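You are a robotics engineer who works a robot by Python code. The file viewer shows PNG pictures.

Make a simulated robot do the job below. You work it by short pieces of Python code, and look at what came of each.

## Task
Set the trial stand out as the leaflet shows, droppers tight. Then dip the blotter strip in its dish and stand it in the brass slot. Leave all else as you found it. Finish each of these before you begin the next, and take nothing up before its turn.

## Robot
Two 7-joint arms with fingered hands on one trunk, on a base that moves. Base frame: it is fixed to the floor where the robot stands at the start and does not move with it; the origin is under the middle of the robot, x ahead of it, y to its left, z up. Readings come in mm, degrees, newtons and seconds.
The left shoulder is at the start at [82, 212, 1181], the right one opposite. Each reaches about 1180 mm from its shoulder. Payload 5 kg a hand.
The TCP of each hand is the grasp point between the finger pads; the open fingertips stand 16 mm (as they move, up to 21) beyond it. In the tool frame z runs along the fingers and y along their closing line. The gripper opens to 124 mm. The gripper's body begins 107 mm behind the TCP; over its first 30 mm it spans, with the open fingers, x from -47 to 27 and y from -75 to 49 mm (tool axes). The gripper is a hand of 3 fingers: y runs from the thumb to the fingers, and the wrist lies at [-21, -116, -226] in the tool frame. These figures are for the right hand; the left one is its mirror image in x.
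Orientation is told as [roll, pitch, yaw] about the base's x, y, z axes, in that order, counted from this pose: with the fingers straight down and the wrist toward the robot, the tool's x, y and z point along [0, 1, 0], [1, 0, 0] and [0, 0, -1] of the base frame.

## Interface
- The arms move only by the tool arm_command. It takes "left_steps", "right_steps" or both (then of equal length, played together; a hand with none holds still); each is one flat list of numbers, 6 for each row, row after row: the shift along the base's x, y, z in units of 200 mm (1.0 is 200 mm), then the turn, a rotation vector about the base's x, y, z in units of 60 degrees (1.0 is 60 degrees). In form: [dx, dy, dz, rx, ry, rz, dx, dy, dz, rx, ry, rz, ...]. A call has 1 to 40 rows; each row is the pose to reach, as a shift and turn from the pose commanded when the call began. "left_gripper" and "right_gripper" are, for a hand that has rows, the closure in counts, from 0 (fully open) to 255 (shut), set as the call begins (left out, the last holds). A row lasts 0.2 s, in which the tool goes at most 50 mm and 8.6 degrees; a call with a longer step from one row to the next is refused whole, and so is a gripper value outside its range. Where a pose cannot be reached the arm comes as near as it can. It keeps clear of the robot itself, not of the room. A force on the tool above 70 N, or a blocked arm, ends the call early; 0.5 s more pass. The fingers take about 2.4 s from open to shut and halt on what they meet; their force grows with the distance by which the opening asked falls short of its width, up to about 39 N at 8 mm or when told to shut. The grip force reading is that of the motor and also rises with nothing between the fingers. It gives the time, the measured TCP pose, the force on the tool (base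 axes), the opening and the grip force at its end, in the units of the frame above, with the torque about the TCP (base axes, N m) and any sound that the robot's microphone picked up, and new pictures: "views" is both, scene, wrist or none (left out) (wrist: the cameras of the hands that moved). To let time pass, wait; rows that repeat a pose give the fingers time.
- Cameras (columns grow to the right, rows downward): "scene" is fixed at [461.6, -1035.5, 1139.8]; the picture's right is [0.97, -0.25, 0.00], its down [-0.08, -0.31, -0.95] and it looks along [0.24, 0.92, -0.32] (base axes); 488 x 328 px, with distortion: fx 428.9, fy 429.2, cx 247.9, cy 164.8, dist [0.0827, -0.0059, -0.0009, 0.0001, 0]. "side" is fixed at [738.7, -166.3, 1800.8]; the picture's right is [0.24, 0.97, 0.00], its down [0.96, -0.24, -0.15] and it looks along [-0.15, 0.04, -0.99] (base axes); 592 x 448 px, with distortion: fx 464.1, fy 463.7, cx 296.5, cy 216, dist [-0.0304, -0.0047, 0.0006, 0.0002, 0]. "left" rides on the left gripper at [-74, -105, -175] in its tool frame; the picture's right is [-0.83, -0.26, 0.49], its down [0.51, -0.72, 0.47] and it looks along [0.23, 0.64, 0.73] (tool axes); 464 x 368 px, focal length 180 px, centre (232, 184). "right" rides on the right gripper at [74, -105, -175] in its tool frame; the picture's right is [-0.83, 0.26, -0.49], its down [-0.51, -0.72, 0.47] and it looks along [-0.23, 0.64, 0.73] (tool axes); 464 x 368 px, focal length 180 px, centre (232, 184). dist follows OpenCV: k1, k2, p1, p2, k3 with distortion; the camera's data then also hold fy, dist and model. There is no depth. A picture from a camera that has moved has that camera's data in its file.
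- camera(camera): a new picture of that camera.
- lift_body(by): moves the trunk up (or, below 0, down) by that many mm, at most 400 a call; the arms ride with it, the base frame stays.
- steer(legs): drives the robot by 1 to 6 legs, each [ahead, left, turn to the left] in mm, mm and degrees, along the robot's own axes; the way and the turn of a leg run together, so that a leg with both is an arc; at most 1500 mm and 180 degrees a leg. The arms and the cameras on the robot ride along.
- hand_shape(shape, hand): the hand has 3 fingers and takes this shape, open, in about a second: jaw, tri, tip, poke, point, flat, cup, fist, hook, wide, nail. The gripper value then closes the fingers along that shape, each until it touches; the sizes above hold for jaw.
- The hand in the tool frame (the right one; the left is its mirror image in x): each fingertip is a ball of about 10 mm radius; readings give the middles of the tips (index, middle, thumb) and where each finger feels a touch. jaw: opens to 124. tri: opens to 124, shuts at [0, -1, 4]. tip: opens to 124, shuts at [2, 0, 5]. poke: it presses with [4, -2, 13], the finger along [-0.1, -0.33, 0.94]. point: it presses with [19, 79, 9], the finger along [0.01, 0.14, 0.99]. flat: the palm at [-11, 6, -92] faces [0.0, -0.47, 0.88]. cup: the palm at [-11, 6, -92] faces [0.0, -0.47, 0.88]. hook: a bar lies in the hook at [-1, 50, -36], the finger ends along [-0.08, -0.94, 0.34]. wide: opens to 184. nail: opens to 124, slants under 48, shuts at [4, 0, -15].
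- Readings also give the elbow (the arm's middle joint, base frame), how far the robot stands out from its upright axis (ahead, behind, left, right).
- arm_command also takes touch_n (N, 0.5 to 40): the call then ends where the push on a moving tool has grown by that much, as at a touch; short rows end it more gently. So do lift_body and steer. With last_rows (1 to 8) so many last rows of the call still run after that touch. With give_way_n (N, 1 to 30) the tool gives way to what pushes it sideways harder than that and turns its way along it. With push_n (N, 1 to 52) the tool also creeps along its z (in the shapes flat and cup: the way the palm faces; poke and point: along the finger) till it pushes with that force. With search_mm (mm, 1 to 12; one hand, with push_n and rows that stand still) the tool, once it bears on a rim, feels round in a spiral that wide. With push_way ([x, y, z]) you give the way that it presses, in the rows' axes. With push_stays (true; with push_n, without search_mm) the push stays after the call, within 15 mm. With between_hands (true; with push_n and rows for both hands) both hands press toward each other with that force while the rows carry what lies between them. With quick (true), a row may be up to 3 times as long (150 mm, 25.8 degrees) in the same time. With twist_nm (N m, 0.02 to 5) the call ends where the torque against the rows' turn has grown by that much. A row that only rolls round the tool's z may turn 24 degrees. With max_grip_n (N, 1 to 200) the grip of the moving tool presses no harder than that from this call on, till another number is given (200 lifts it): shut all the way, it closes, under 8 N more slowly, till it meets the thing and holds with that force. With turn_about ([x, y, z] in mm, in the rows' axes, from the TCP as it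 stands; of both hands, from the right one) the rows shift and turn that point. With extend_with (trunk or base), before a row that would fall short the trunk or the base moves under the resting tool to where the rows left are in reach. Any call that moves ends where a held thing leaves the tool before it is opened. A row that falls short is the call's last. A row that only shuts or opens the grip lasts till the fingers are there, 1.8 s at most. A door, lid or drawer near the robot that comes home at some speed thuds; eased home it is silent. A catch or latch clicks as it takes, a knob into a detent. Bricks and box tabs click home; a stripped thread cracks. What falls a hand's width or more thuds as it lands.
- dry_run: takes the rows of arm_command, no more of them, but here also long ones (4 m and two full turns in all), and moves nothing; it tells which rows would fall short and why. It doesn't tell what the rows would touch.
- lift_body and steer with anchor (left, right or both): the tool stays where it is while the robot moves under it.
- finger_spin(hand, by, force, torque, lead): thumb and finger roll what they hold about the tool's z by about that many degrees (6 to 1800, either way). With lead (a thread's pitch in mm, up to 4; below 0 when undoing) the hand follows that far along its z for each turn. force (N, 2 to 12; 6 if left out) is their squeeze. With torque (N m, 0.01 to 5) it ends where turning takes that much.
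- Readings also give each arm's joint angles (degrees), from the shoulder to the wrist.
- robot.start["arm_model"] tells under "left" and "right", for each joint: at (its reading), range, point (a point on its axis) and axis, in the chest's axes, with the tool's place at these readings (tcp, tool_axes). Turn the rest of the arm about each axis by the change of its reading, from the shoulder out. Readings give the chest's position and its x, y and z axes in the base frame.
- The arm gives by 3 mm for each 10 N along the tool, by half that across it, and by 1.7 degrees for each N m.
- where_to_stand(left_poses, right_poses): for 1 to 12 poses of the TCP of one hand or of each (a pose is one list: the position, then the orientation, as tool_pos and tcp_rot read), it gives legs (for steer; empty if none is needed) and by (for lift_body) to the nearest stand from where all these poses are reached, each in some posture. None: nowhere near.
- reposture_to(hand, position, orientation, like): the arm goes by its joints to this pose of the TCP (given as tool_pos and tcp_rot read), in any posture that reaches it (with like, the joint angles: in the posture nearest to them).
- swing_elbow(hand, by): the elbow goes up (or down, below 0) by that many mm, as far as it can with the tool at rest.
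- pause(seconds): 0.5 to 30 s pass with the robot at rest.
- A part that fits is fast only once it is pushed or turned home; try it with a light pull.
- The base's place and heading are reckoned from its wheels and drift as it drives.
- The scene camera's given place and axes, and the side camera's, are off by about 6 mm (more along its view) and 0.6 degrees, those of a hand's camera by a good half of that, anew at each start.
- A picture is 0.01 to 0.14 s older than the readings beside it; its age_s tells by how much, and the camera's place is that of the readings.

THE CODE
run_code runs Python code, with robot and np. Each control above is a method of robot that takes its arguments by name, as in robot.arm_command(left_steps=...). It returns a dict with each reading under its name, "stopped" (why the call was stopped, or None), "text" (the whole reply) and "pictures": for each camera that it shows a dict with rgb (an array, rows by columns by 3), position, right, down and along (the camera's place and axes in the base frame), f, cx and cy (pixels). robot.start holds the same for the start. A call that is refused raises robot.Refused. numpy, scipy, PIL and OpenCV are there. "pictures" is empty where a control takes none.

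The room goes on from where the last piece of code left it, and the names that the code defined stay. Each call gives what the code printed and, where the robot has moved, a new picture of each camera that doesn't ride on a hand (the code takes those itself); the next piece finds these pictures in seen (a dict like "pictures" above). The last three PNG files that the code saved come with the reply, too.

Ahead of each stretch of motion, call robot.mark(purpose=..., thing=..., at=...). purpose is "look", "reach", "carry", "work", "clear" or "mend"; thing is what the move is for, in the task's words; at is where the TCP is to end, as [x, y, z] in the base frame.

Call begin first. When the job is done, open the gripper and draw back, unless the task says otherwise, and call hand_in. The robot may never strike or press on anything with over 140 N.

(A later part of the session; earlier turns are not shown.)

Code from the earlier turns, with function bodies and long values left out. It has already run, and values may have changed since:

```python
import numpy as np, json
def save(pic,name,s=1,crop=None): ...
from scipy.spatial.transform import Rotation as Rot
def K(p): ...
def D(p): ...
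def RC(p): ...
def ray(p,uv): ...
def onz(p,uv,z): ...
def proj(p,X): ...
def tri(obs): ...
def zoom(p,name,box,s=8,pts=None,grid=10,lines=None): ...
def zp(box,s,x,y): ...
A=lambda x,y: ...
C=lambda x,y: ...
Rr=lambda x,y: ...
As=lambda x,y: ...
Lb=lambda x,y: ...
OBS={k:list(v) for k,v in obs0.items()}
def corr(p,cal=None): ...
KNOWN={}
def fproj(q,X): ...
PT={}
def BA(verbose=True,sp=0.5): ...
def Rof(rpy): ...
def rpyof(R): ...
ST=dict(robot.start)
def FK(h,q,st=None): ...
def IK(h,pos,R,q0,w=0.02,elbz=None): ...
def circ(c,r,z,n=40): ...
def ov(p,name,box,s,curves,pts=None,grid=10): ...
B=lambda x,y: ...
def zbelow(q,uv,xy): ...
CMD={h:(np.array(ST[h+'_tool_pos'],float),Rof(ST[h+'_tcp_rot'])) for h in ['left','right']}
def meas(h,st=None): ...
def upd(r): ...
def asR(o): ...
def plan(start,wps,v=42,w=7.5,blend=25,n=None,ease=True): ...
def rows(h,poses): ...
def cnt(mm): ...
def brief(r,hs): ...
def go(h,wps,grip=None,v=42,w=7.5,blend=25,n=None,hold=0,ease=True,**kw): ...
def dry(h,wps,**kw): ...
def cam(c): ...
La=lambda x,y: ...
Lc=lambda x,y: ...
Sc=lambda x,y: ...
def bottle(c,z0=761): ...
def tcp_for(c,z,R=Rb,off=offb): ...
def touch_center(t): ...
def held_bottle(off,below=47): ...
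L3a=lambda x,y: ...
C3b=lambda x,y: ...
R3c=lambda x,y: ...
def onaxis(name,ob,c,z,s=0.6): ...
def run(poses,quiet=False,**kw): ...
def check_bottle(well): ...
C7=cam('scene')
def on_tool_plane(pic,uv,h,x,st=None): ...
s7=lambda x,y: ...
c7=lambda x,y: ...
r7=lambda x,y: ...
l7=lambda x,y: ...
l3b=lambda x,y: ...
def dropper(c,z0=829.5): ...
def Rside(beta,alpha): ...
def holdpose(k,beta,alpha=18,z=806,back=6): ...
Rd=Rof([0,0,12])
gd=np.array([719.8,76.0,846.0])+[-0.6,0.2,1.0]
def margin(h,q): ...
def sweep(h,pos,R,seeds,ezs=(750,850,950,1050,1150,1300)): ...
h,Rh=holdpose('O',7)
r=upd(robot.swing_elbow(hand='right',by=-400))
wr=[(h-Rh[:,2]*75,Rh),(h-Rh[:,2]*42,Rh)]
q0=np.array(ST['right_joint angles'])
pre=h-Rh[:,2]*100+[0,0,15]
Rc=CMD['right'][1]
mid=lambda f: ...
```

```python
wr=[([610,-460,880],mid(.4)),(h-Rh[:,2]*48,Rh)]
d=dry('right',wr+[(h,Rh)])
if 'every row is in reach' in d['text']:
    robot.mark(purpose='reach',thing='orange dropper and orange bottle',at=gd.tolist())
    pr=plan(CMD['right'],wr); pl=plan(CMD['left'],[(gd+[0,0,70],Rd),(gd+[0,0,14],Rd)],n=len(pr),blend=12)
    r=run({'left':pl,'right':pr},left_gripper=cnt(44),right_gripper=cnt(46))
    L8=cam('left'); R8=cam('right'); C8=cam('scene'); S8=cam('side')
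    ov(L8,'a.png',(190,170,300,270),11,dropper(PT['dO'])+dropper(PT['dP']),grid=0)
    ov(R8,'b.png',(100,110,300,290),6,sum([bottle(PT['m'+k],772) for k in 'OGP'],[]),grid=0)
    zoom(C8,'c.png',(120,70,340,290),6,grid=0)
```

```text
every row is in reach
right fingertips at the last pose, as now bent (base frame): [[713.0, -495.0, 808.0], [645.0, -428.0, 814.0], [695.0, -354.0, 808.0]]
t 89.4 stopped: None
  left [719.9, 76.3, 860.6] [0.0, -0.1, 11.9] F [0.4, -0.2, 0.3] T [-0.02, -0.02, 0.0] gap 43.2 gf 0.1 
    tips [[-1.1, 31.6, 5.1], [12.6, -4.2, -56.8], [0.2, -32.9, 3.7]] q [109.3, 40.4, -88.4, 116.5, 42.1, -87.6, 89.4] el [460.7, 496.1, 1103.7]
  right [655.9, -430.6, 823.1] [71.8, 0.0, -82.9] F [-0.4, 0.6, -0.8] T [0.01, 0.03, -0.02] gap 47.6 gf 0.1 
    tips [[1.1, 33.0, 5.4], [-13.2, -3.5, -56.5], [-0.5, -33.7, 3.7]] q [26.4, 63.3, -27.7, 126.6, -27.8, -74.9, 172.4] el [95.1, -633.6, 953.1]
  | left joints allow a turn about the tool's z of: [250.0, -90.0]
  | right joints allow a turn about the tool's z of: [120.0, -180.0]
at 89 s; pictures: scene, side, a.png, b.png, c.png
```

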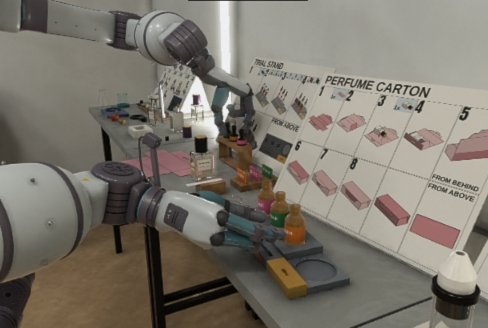

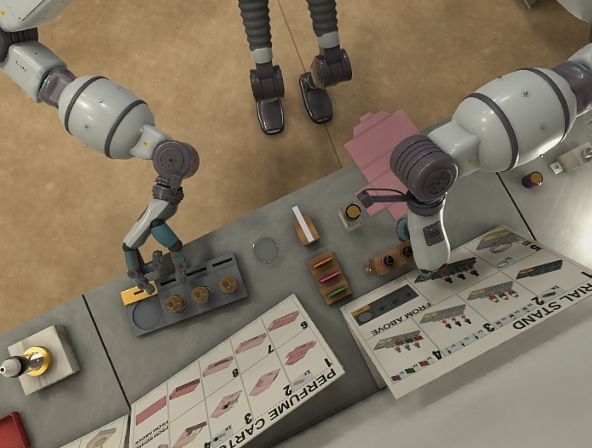

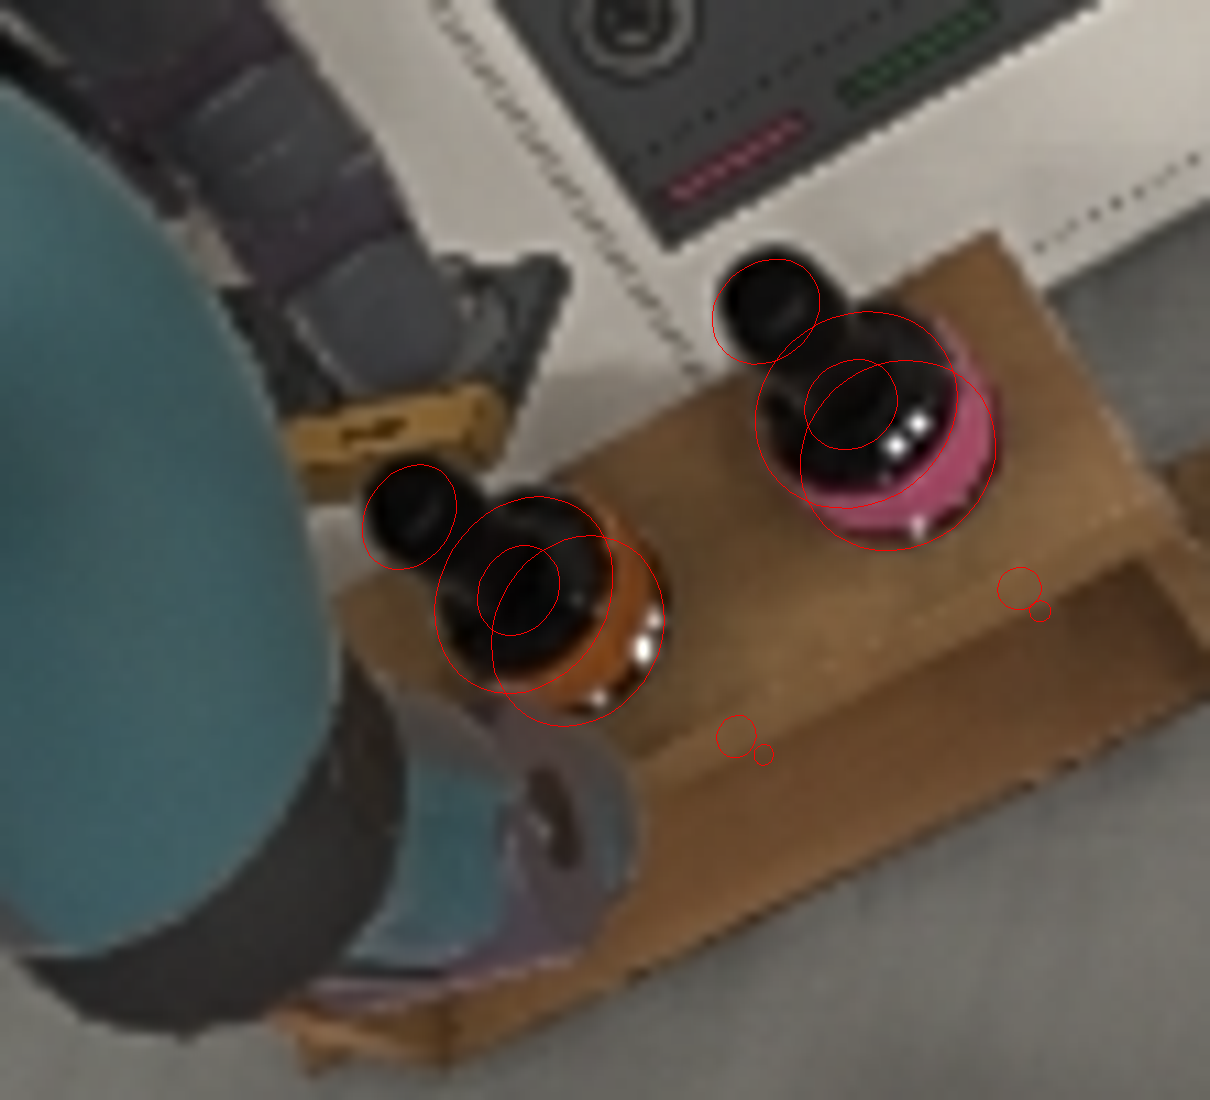

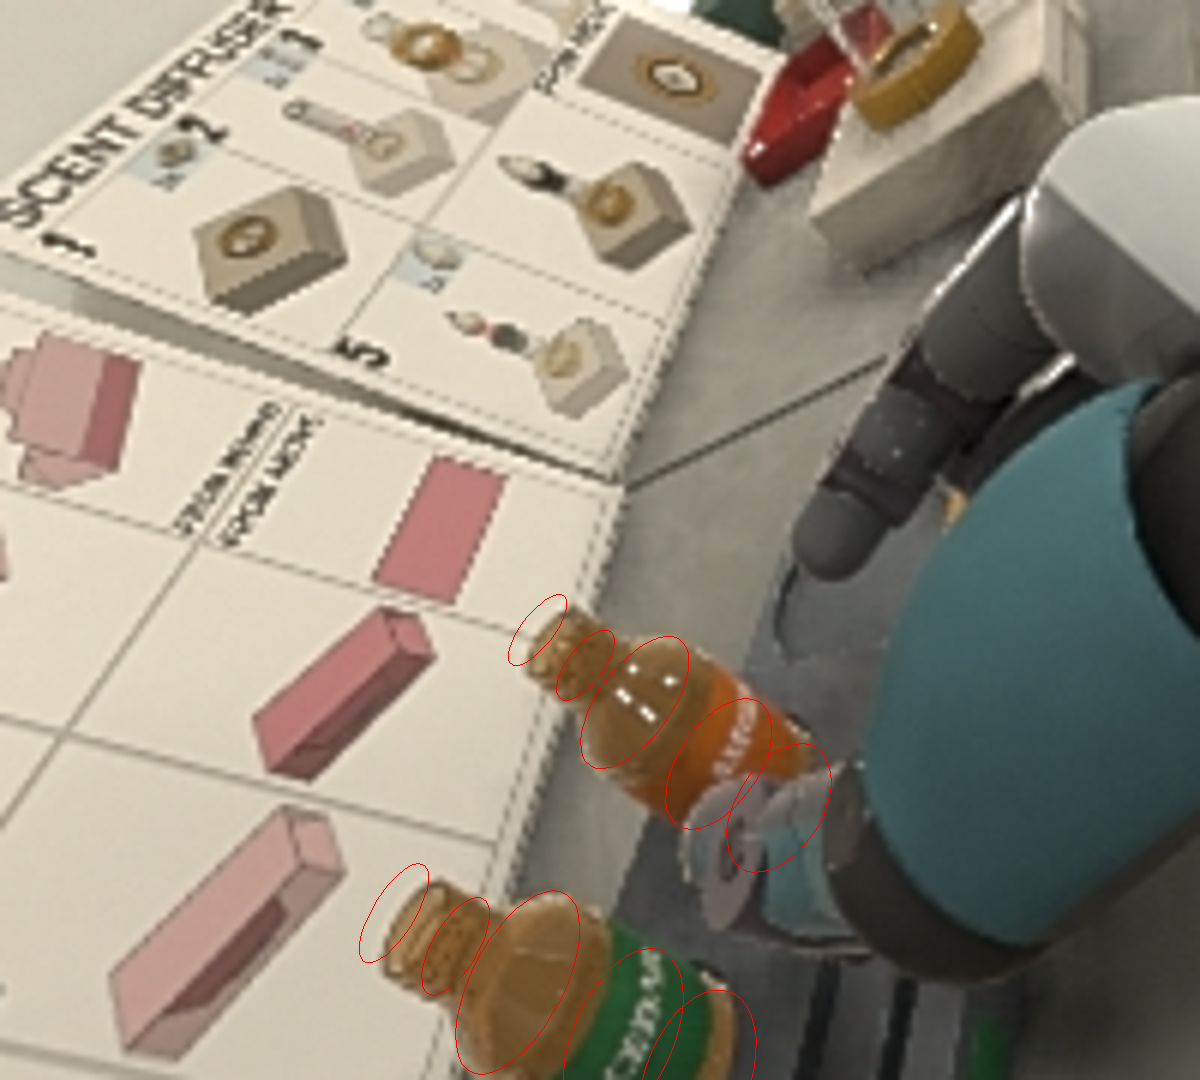

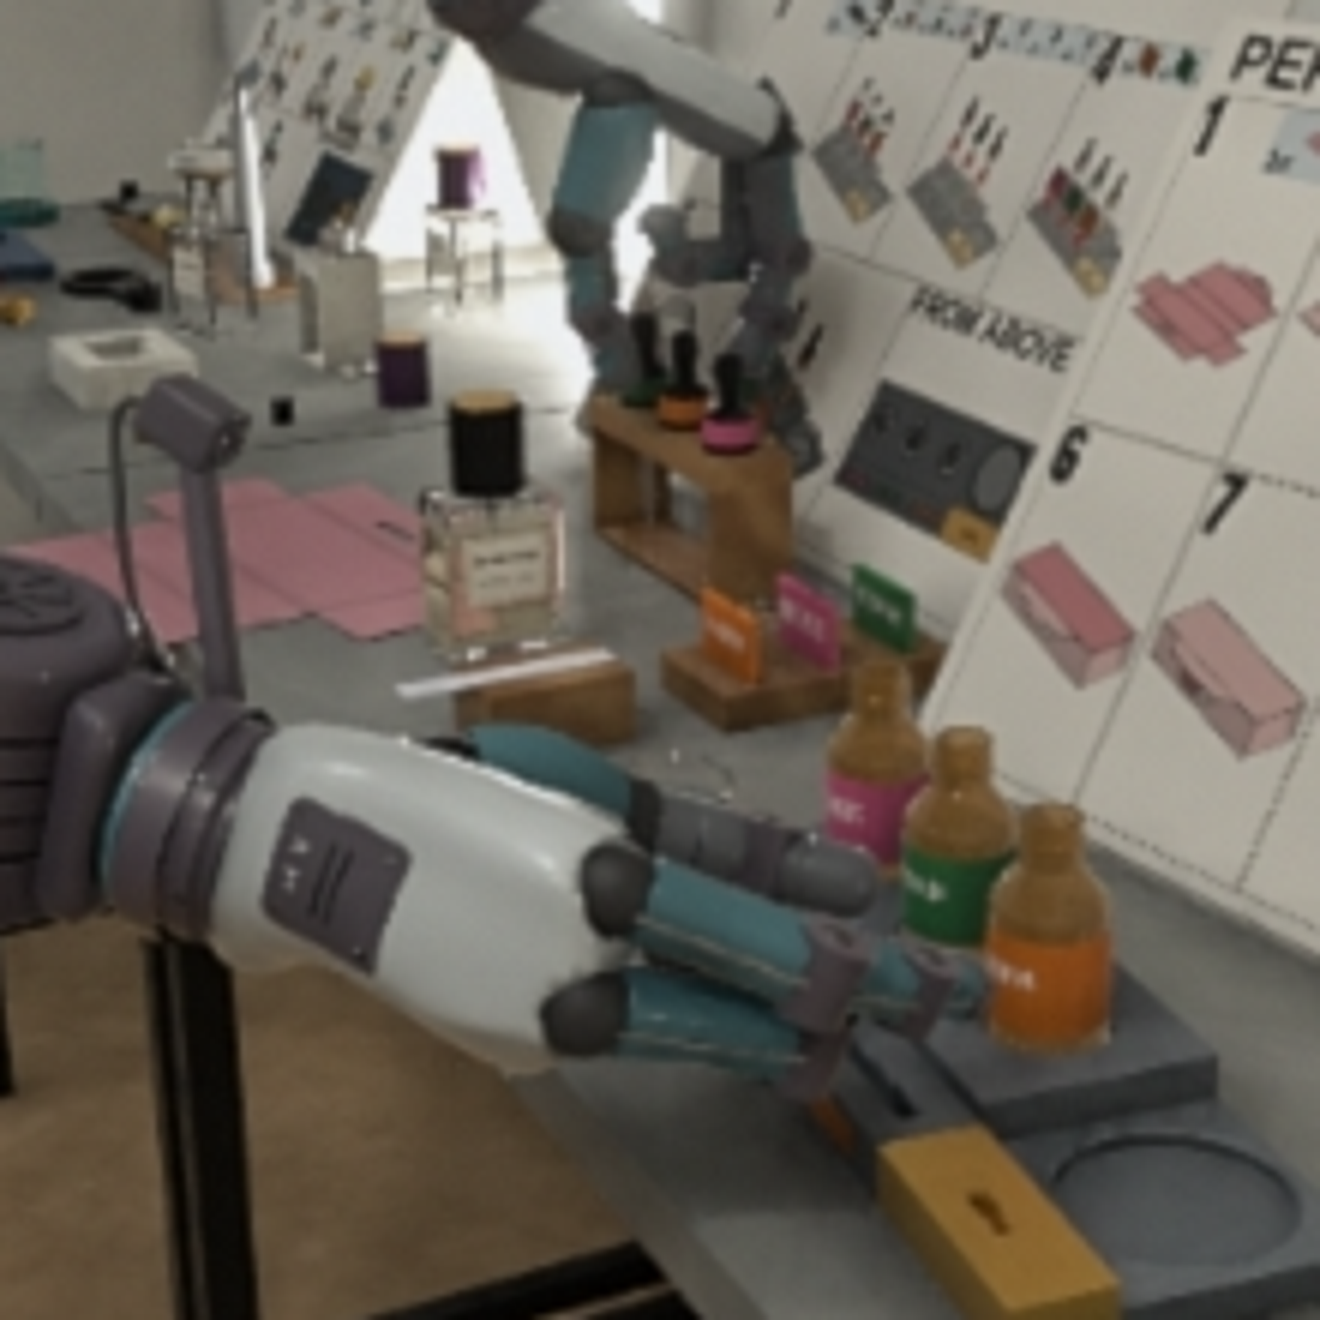

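```python
ST8=dict(ST)
zoom(R8,'a.png',(130,200,230,330),10)
def tips_world(h,st=None):
    st=st or ST; p,R=meas(h,st); return [p+R@np.array(t) for t in st[h+'_fingertips']]
def ball_lines(pic,cs,r=10):
    q=corr(pic); out=[]
    for c in cs:
        d=c-q['position']; d/=np.linalg.norm(d); a=np.cross(d,[0,0,1.]); a/=np.linalg.norm(a); b=np.cross(d,a); t=np.linspace(0,2*np.pi,40)
        out.append(c+r*(np.outer(np.cos(t),a)+np.outer(np.sin(t),b)))
    return out
ov(R8,'b.png',(200,170,280,280),12,ball_lines(R8,tips_world('right')))
ov(S8,'c.png',(120,240,210,310),15,ball_lines(S8,tips_world('right')))
```

```text
at 89 s; pictures: a.png, b.png, c.png
```

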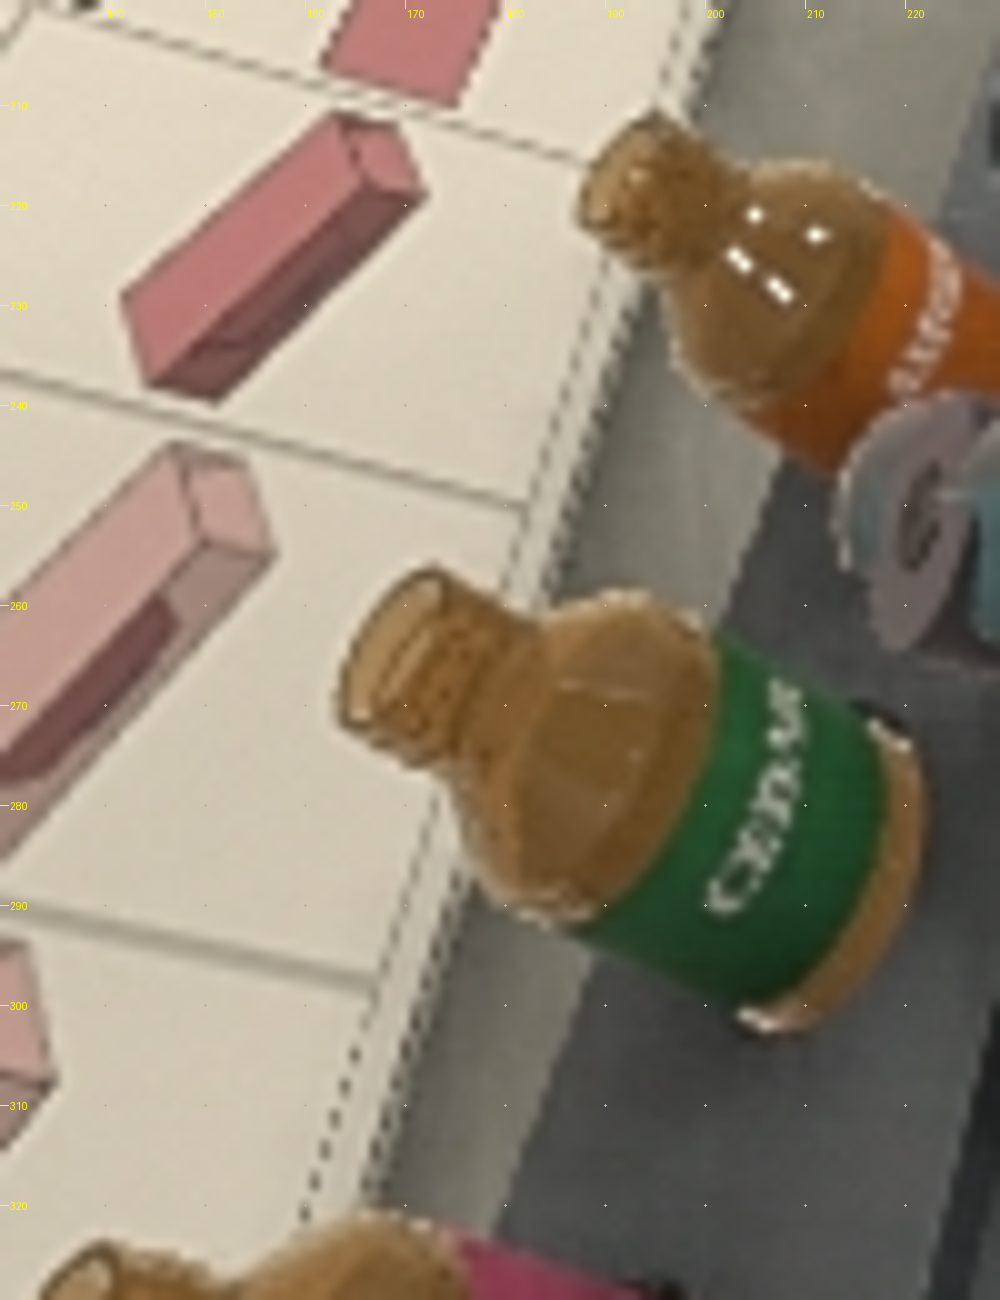

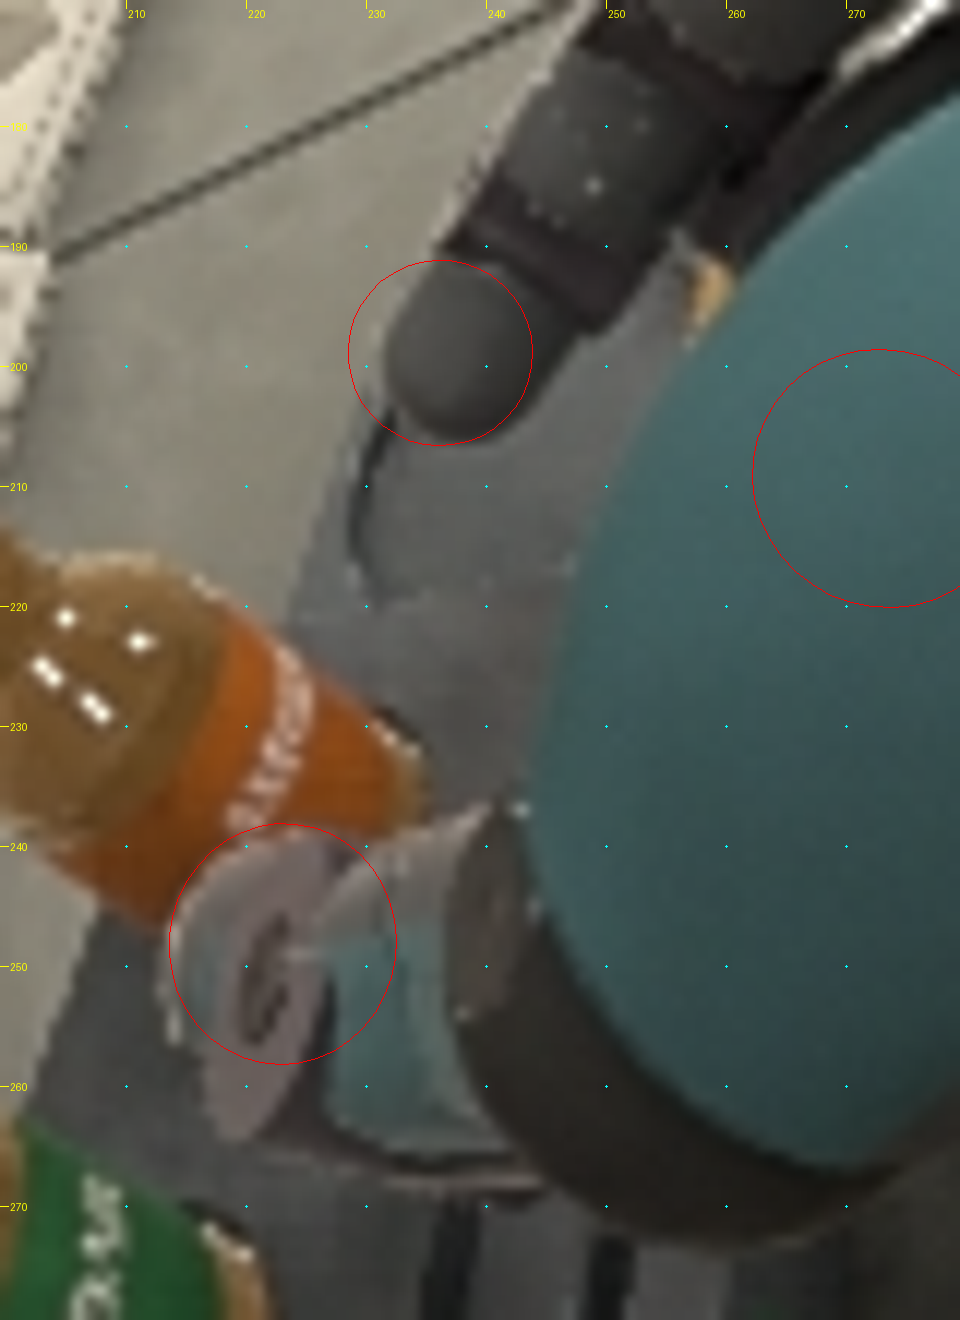

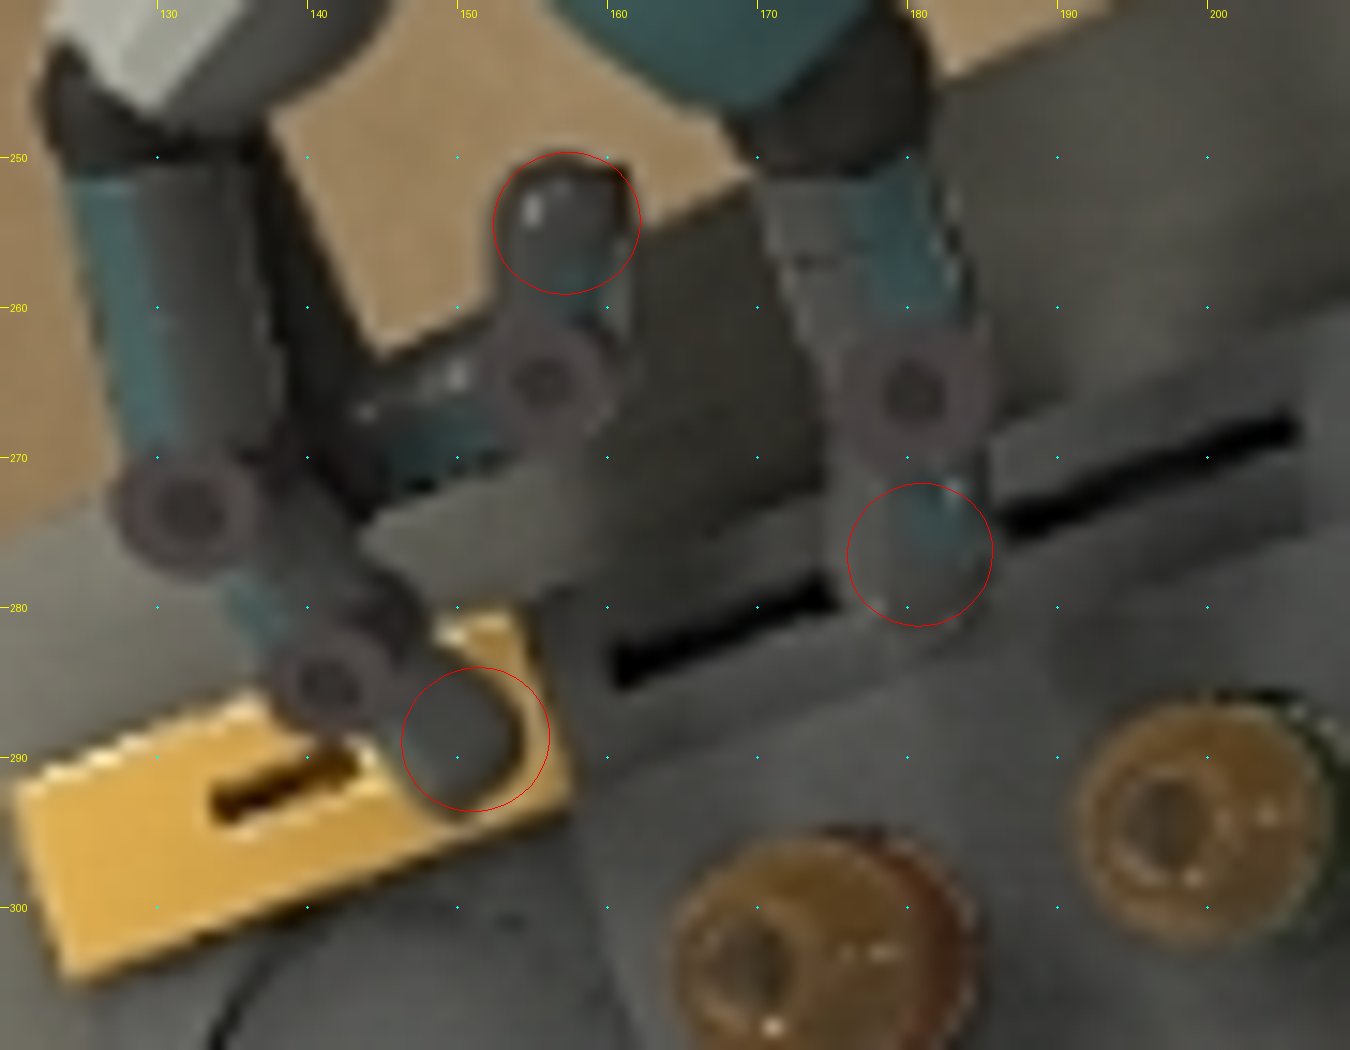

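```python
r8=lambda x,y:(R8,zp((130,200),10,x,y)); l8=lambda x,y:(L8,zp((190,170),11,x,y))
OBS['mO'].append(r8(622,168)); OBS['mG'].append(r8(394,645))
OBS['dO'].append(l8(416,510)); OBS['dP'].append(l8(773,301))
tw=tips_world('right',ST8); s6=np.full(3,.7)
OBS['ri8']=[(R8,zp((200,170),12,465,358)),(S8,zp((120,240),15,460,745))]; KNOWN['ri8']=(tw[0],s6)
OBS['rm8']=[(S8,zp((120,240),15,560,228))]; KNOWN['rm8']=(tw[1],s6)
OBS['rt8']=[(S8,zp((120,240),15,905,560))]; KNOWN['rt8']=(tw[2],s6)
p7=np.array([445.4,-531.2,950.8]); R7_=Rof([0.1,0,-0.1])
OBS['ri7']=[(C7,zp((30,60),5,770,615))]; KNOWN['ri7']=(p7+R7_@[-0.2,71.6,3.5],s6)
OBS['rt7']=[(C7,zp((30,60),5,141,677))]; KNOWN['rt7']=(p7+R7_@[-0.2,-71.9,2.1],s6)
OBS['li8']=[l8(385,320)]; KNOWN['li8']=(tips_world('left',ST8)[0],s6)
BA(False)
def show(ks):
    for k in ks: print(k,PT[k].round(1),[(p['cam'][:2],)+tuple(float(a) for a in (fproj(corr(p),PT[k])-uv).round(1)) for p,uv in OBS[k]])
show(['mO','mG','mP','dO','dG','dP','wO','wG','wP','sO','sG','sP','sB','ri8','rm8','rt8','ri7','rt7','li8','cartA'])
ov(L8,'a.png',(190,170,300,270),11,dropper(PT['dO'],PT['dO'][2]-41)+dropper(PT['dP'],PT['dO'][2]-41)+ball_lines(L8,tips_world('left')[:1],8.7),grid=0)
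ov(R8,'b.png',(130,180,260,330),9,sum([bottle(PT['m'+k],PT['mO'][2]-79) for k in 'OGP'],[])+ball_lines(R8,tw[:1],8.7),grid=0)
```

```text
scene [5.92 0.08 2.7  0.23 0.18 0.61]
side [-1.37 -0.29 -4.12  0.08  0.17  0.12]
left [ 2.74  4.   -5.7   0.16 -0.24  0.15]
right [ 0.95  1.71  4.79 -0.37  0.02  0.23]
mO [ 707.3 -424.2  847.5] [('si', -0.4, 0.5), ('sc', -0.2, -0.2), ('ri', -0.0, 0.3), ('ri', 0.2, -0.0)]
mG [ 701.6 -364.8  847.1] [('si', -0.3, 0.1), ('sc', -0.2, 0.2), ('ri', 0.1, 0.1), ('ri', -0.1, -0.0)]
mP [ 693.9 -305.6  847.6] [('si', -0.2, -0.1), ('sc', -0.1, 0.2), ('ri', 0.2, -0.2)]
dO [720.   75.8 866.2] [('le', 0.2, -0.4), ('sc', 0.5, 0.2), ('le', 0.4, 0.3), ('si', -0.6, 0.1), ('le', -0.5, 0.2), ('le', -0.9, -0.0)]
dG [710.  120.1 866.9] [('si', -0.2, 0.6), ('le', -0.6, 0.1), ('sc', 0.1, 0.0), ('le', 0.3, 0.3)]
dP [729.8  31.5 866. ] [('le', 0.1, 0.0), ('si', -0.8, 0.3), ('sc', 0.3, 0.1), ('le', -0.1, 0.1), ('le', -0.5, 0.1)]
wO [ 706.6 -425.   783.2] [('si', -0.1, -0.0), ('sc', 0.1, -0.0), ('ri', -0.1, 0.1)]
wG [ 700.1 -365.7  783.4] [('si', 0.0, -0.1), ('sc', 0.0, 0.0), ('ri', 0.0, -0.0)]
wP [ 694.6 -306.1  782.8] [('si', -0.0, 0.2), ('sc', 0.2, 0.2), ('ri', 0.2, -0.0), ('le', -0.3, 0.4)]
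sO [ 655.1 -431.3  777. ] [('si', -0.2, 0.3), ('sc', 0.0, 0.2), ('ri', 0.1, 0.0), ('le', -0.3, 0.2)]
sG [ 649.  -371.7  777.1] [('si', -0.2, 0.3), ('sc', 0.5, 0.2), ('ri', -0.0, -0.1), ('le', -0.2, 0.5)]
sP [ 642.8 -311.1  776.5] [('si', -0.0, 0.3), ('sc', 0.5, 0.3), ('ri', 0.2, -0.0), ('le', -0.3, 0.6)]
sB [ 662.5 -502.2  778. ] [('si', 0.3, 0.2), ('sc', 0.2, -0.3), ('ri', -0.2, 0.2), ('le', 0.3, 0.1)]
ri8 [ 665.4 -462.7  822. ] [('ri', -0.3, -0.3), ('si', 0.3, -0.2)]
rm8 [ 598.4 -434.1  828.1] [('si', -0.2, -0.2)]
rt8 [ 655.2 -397.   821.5] [('si', 0.2, -0.2)]
ri7 [ 516.7 -531.4  947.6] [('sc', 0.2, 0.2)]
rt7 [ 373.6 -531.4  948.4] [('sc', -0.1, -0.2)]
li8 [751.3  82.1 855.9] [('le', 0.4, 0.1)]
cartA [643.5  90.1 760.7] [('si', 0.0, 0.2), ('le', 0.2, 0.4), ('le', -0.1, -0.2)]
at 89 s; pictures: a.png, b.png
```

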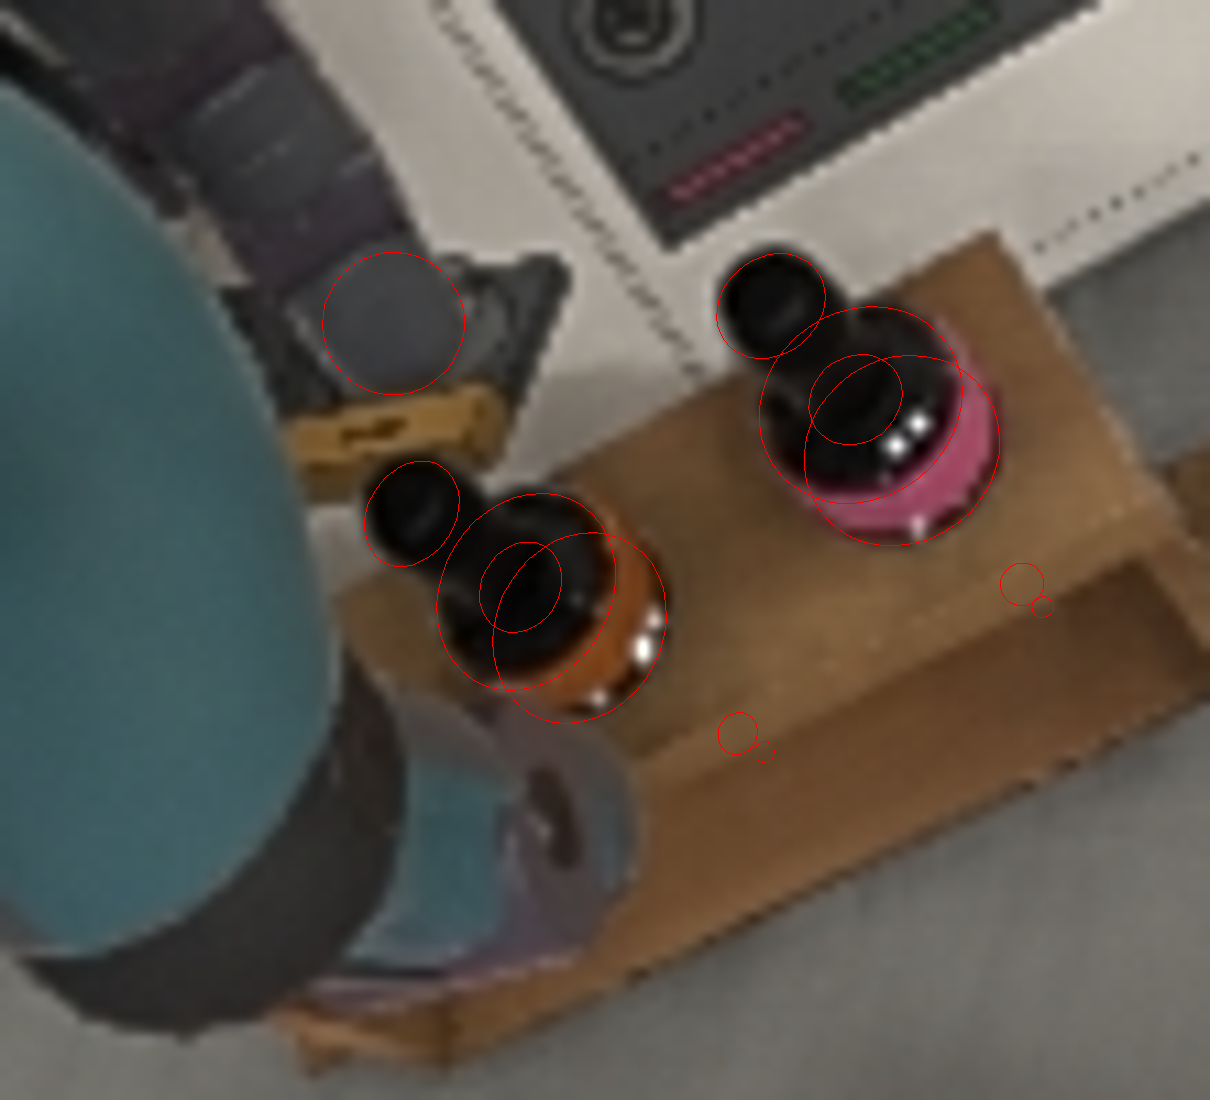

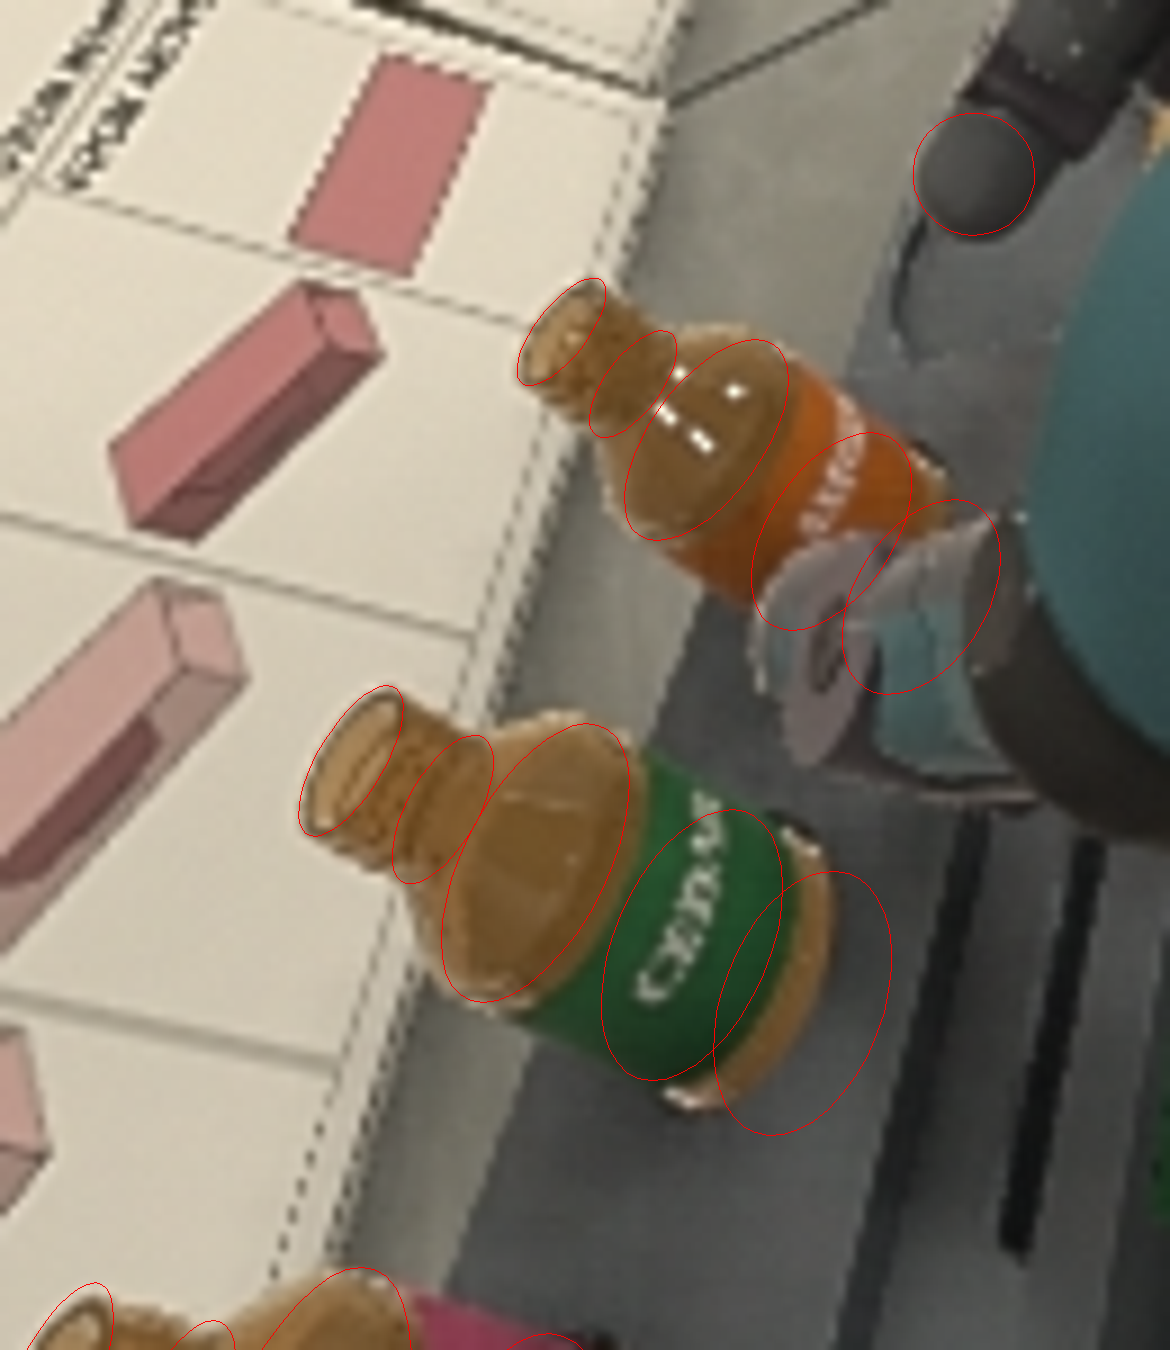

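```python
h,Rh=holdpose('O',7,z=804,back=5.5)
gd=np.array([720.3,76.2,840.5])
def comp(hand,target):  # command that cancels the present static error
    return np.array(target)-(meas(hand)[0]-CMD[hand][0])
robot.mark(purpose='reach',thing='orange dropper and orange bottle',at=gd.tolist())
pr=plan(CMD['right'],[(comp('right',h),Rh)],n=5); pl=plan(CMD['left'],[(comp('left',gd),Rd)],n=5)
r=run({'left':pl,'right':pr})
r=run({'right':[CMD['right']]},right_gripper=255,max_grip_n=25)
r=run({'left':[CMD['left']]},left_gripper=255,max_grip_n=10)
L9=cam('left'); R9=cam('right'); C9=cam('scene'); S9=cam('side')
ov(L9,'a.png',(190,170,300,270),11,dropper(PT['dO'],825)+dropper(PT['dP'],825),grid=0)
ov(R9,'b.png',(130,150,280,300),8,sum([bottle(PT['m'+k],768.5) for k in 'OGP'],[]),grid=0)
zoom(S9,'c.png',(120,240,250,340),10,grid=0)
```

```text
t 90.9 stopped: None
  left [721.3, 78.0, 840.4] [0.0, -0.1, 12.0] F [-1.1, -0.5, 0.0] T [0.0, 0.02, 0.03] gap 43.2 gf 0.0 
    tips [[-1.1, 31.6, 5.1], [12.6, -4.2, -56.8], [0.2, -32.9, 3.7]] q [107.8, 40.3, -89.4, 115.8, 40.3, -86.4, 89.9] el [460.3, 493.7, 1094.7]
  right [703.6, -425.4, 807.1] [71.9, -0.1, -82.8] F [-0.4, -0.9, 0.5] T [0.02, -0.03, 0.04] gap 47.4 gf 0.0 
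    tips [[1.1, 33.0, 5.4], [-13.2, -3.5, -56.5], [-0.5, -33.7, 3.7]] q [27.1, 50.5, -20.3, 120.0, -29.4, -67.8, 160.9] el [95.4, -573.6, 866.1]
  | right_touch: [-, -, [0.2, -48.8, -2.7]]
  | left joints allow a turn about the tool's z of: [240.0, -90.0]
  | right joints allow a turn about the tool's z of: [130.0, -180.0]
t 92.4 stopped: None
  right [703.6, -425.1, 807.1] [72.0, 0.0, -82.9] F [0.1, 0.4, 0.6] T [-0.02, 0.0, 0.02] gap 29.0 gf 25.0 
    tips [[2.7, 22.6, 5.1], [-13.0, -4.9, -62.6], [-1.3, -23.8, 3.0]] q [27.1, 50.5, -20.3, 120.0, -29.4, -67.8, 160.9] el [95.4, -573.6, 866.1]
  | left_mean force: [-0.14, 0.19, 0.0]
  | right_mean force: [0.1, 0.03, 0.11]
  | right_touch: [[1.1, 17.2, 3.7], -, [-0.9, -16.0, 2.9]]
  | right joints allow a turn about the tool's z of: [130.0, -180.0]
t 93.7 stopped: None
  left [720.3, 78.0, 842.3] [-0.2, -0.1, 12.0] F [1.0, 0.6, 2.3] T [-0.01, -0.04, 0.0] gap 13.5 gf 8.8 
    tips [[-1.7, 19.0, 6.1], [12.6, -4.2, -56.8], [0.7, -21.0, 4.2]] q [107.9, 40.3, -89.3, 115.9, 40.3, -86.4, 89.9] el [458.1, 493.4, 1097.0]
  | left_mean force: [0.28, 0.24, 0.97]
  | left_touch: [[-2.2, 14.9, 10.3], -, [-0.5, -12.3, 4.6]]
  | right_mean force: [0.43, 0.17, 0.21]
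  | right_touch: [[1.2, 17.6, 4.0], -, [-1.3, -16.2, 1.8]]
  | left joints allow a turn about the tool's z of: [240.0, -90.0]
at 94 s; pictures: scene, side, a.png, b.png, c.png
```

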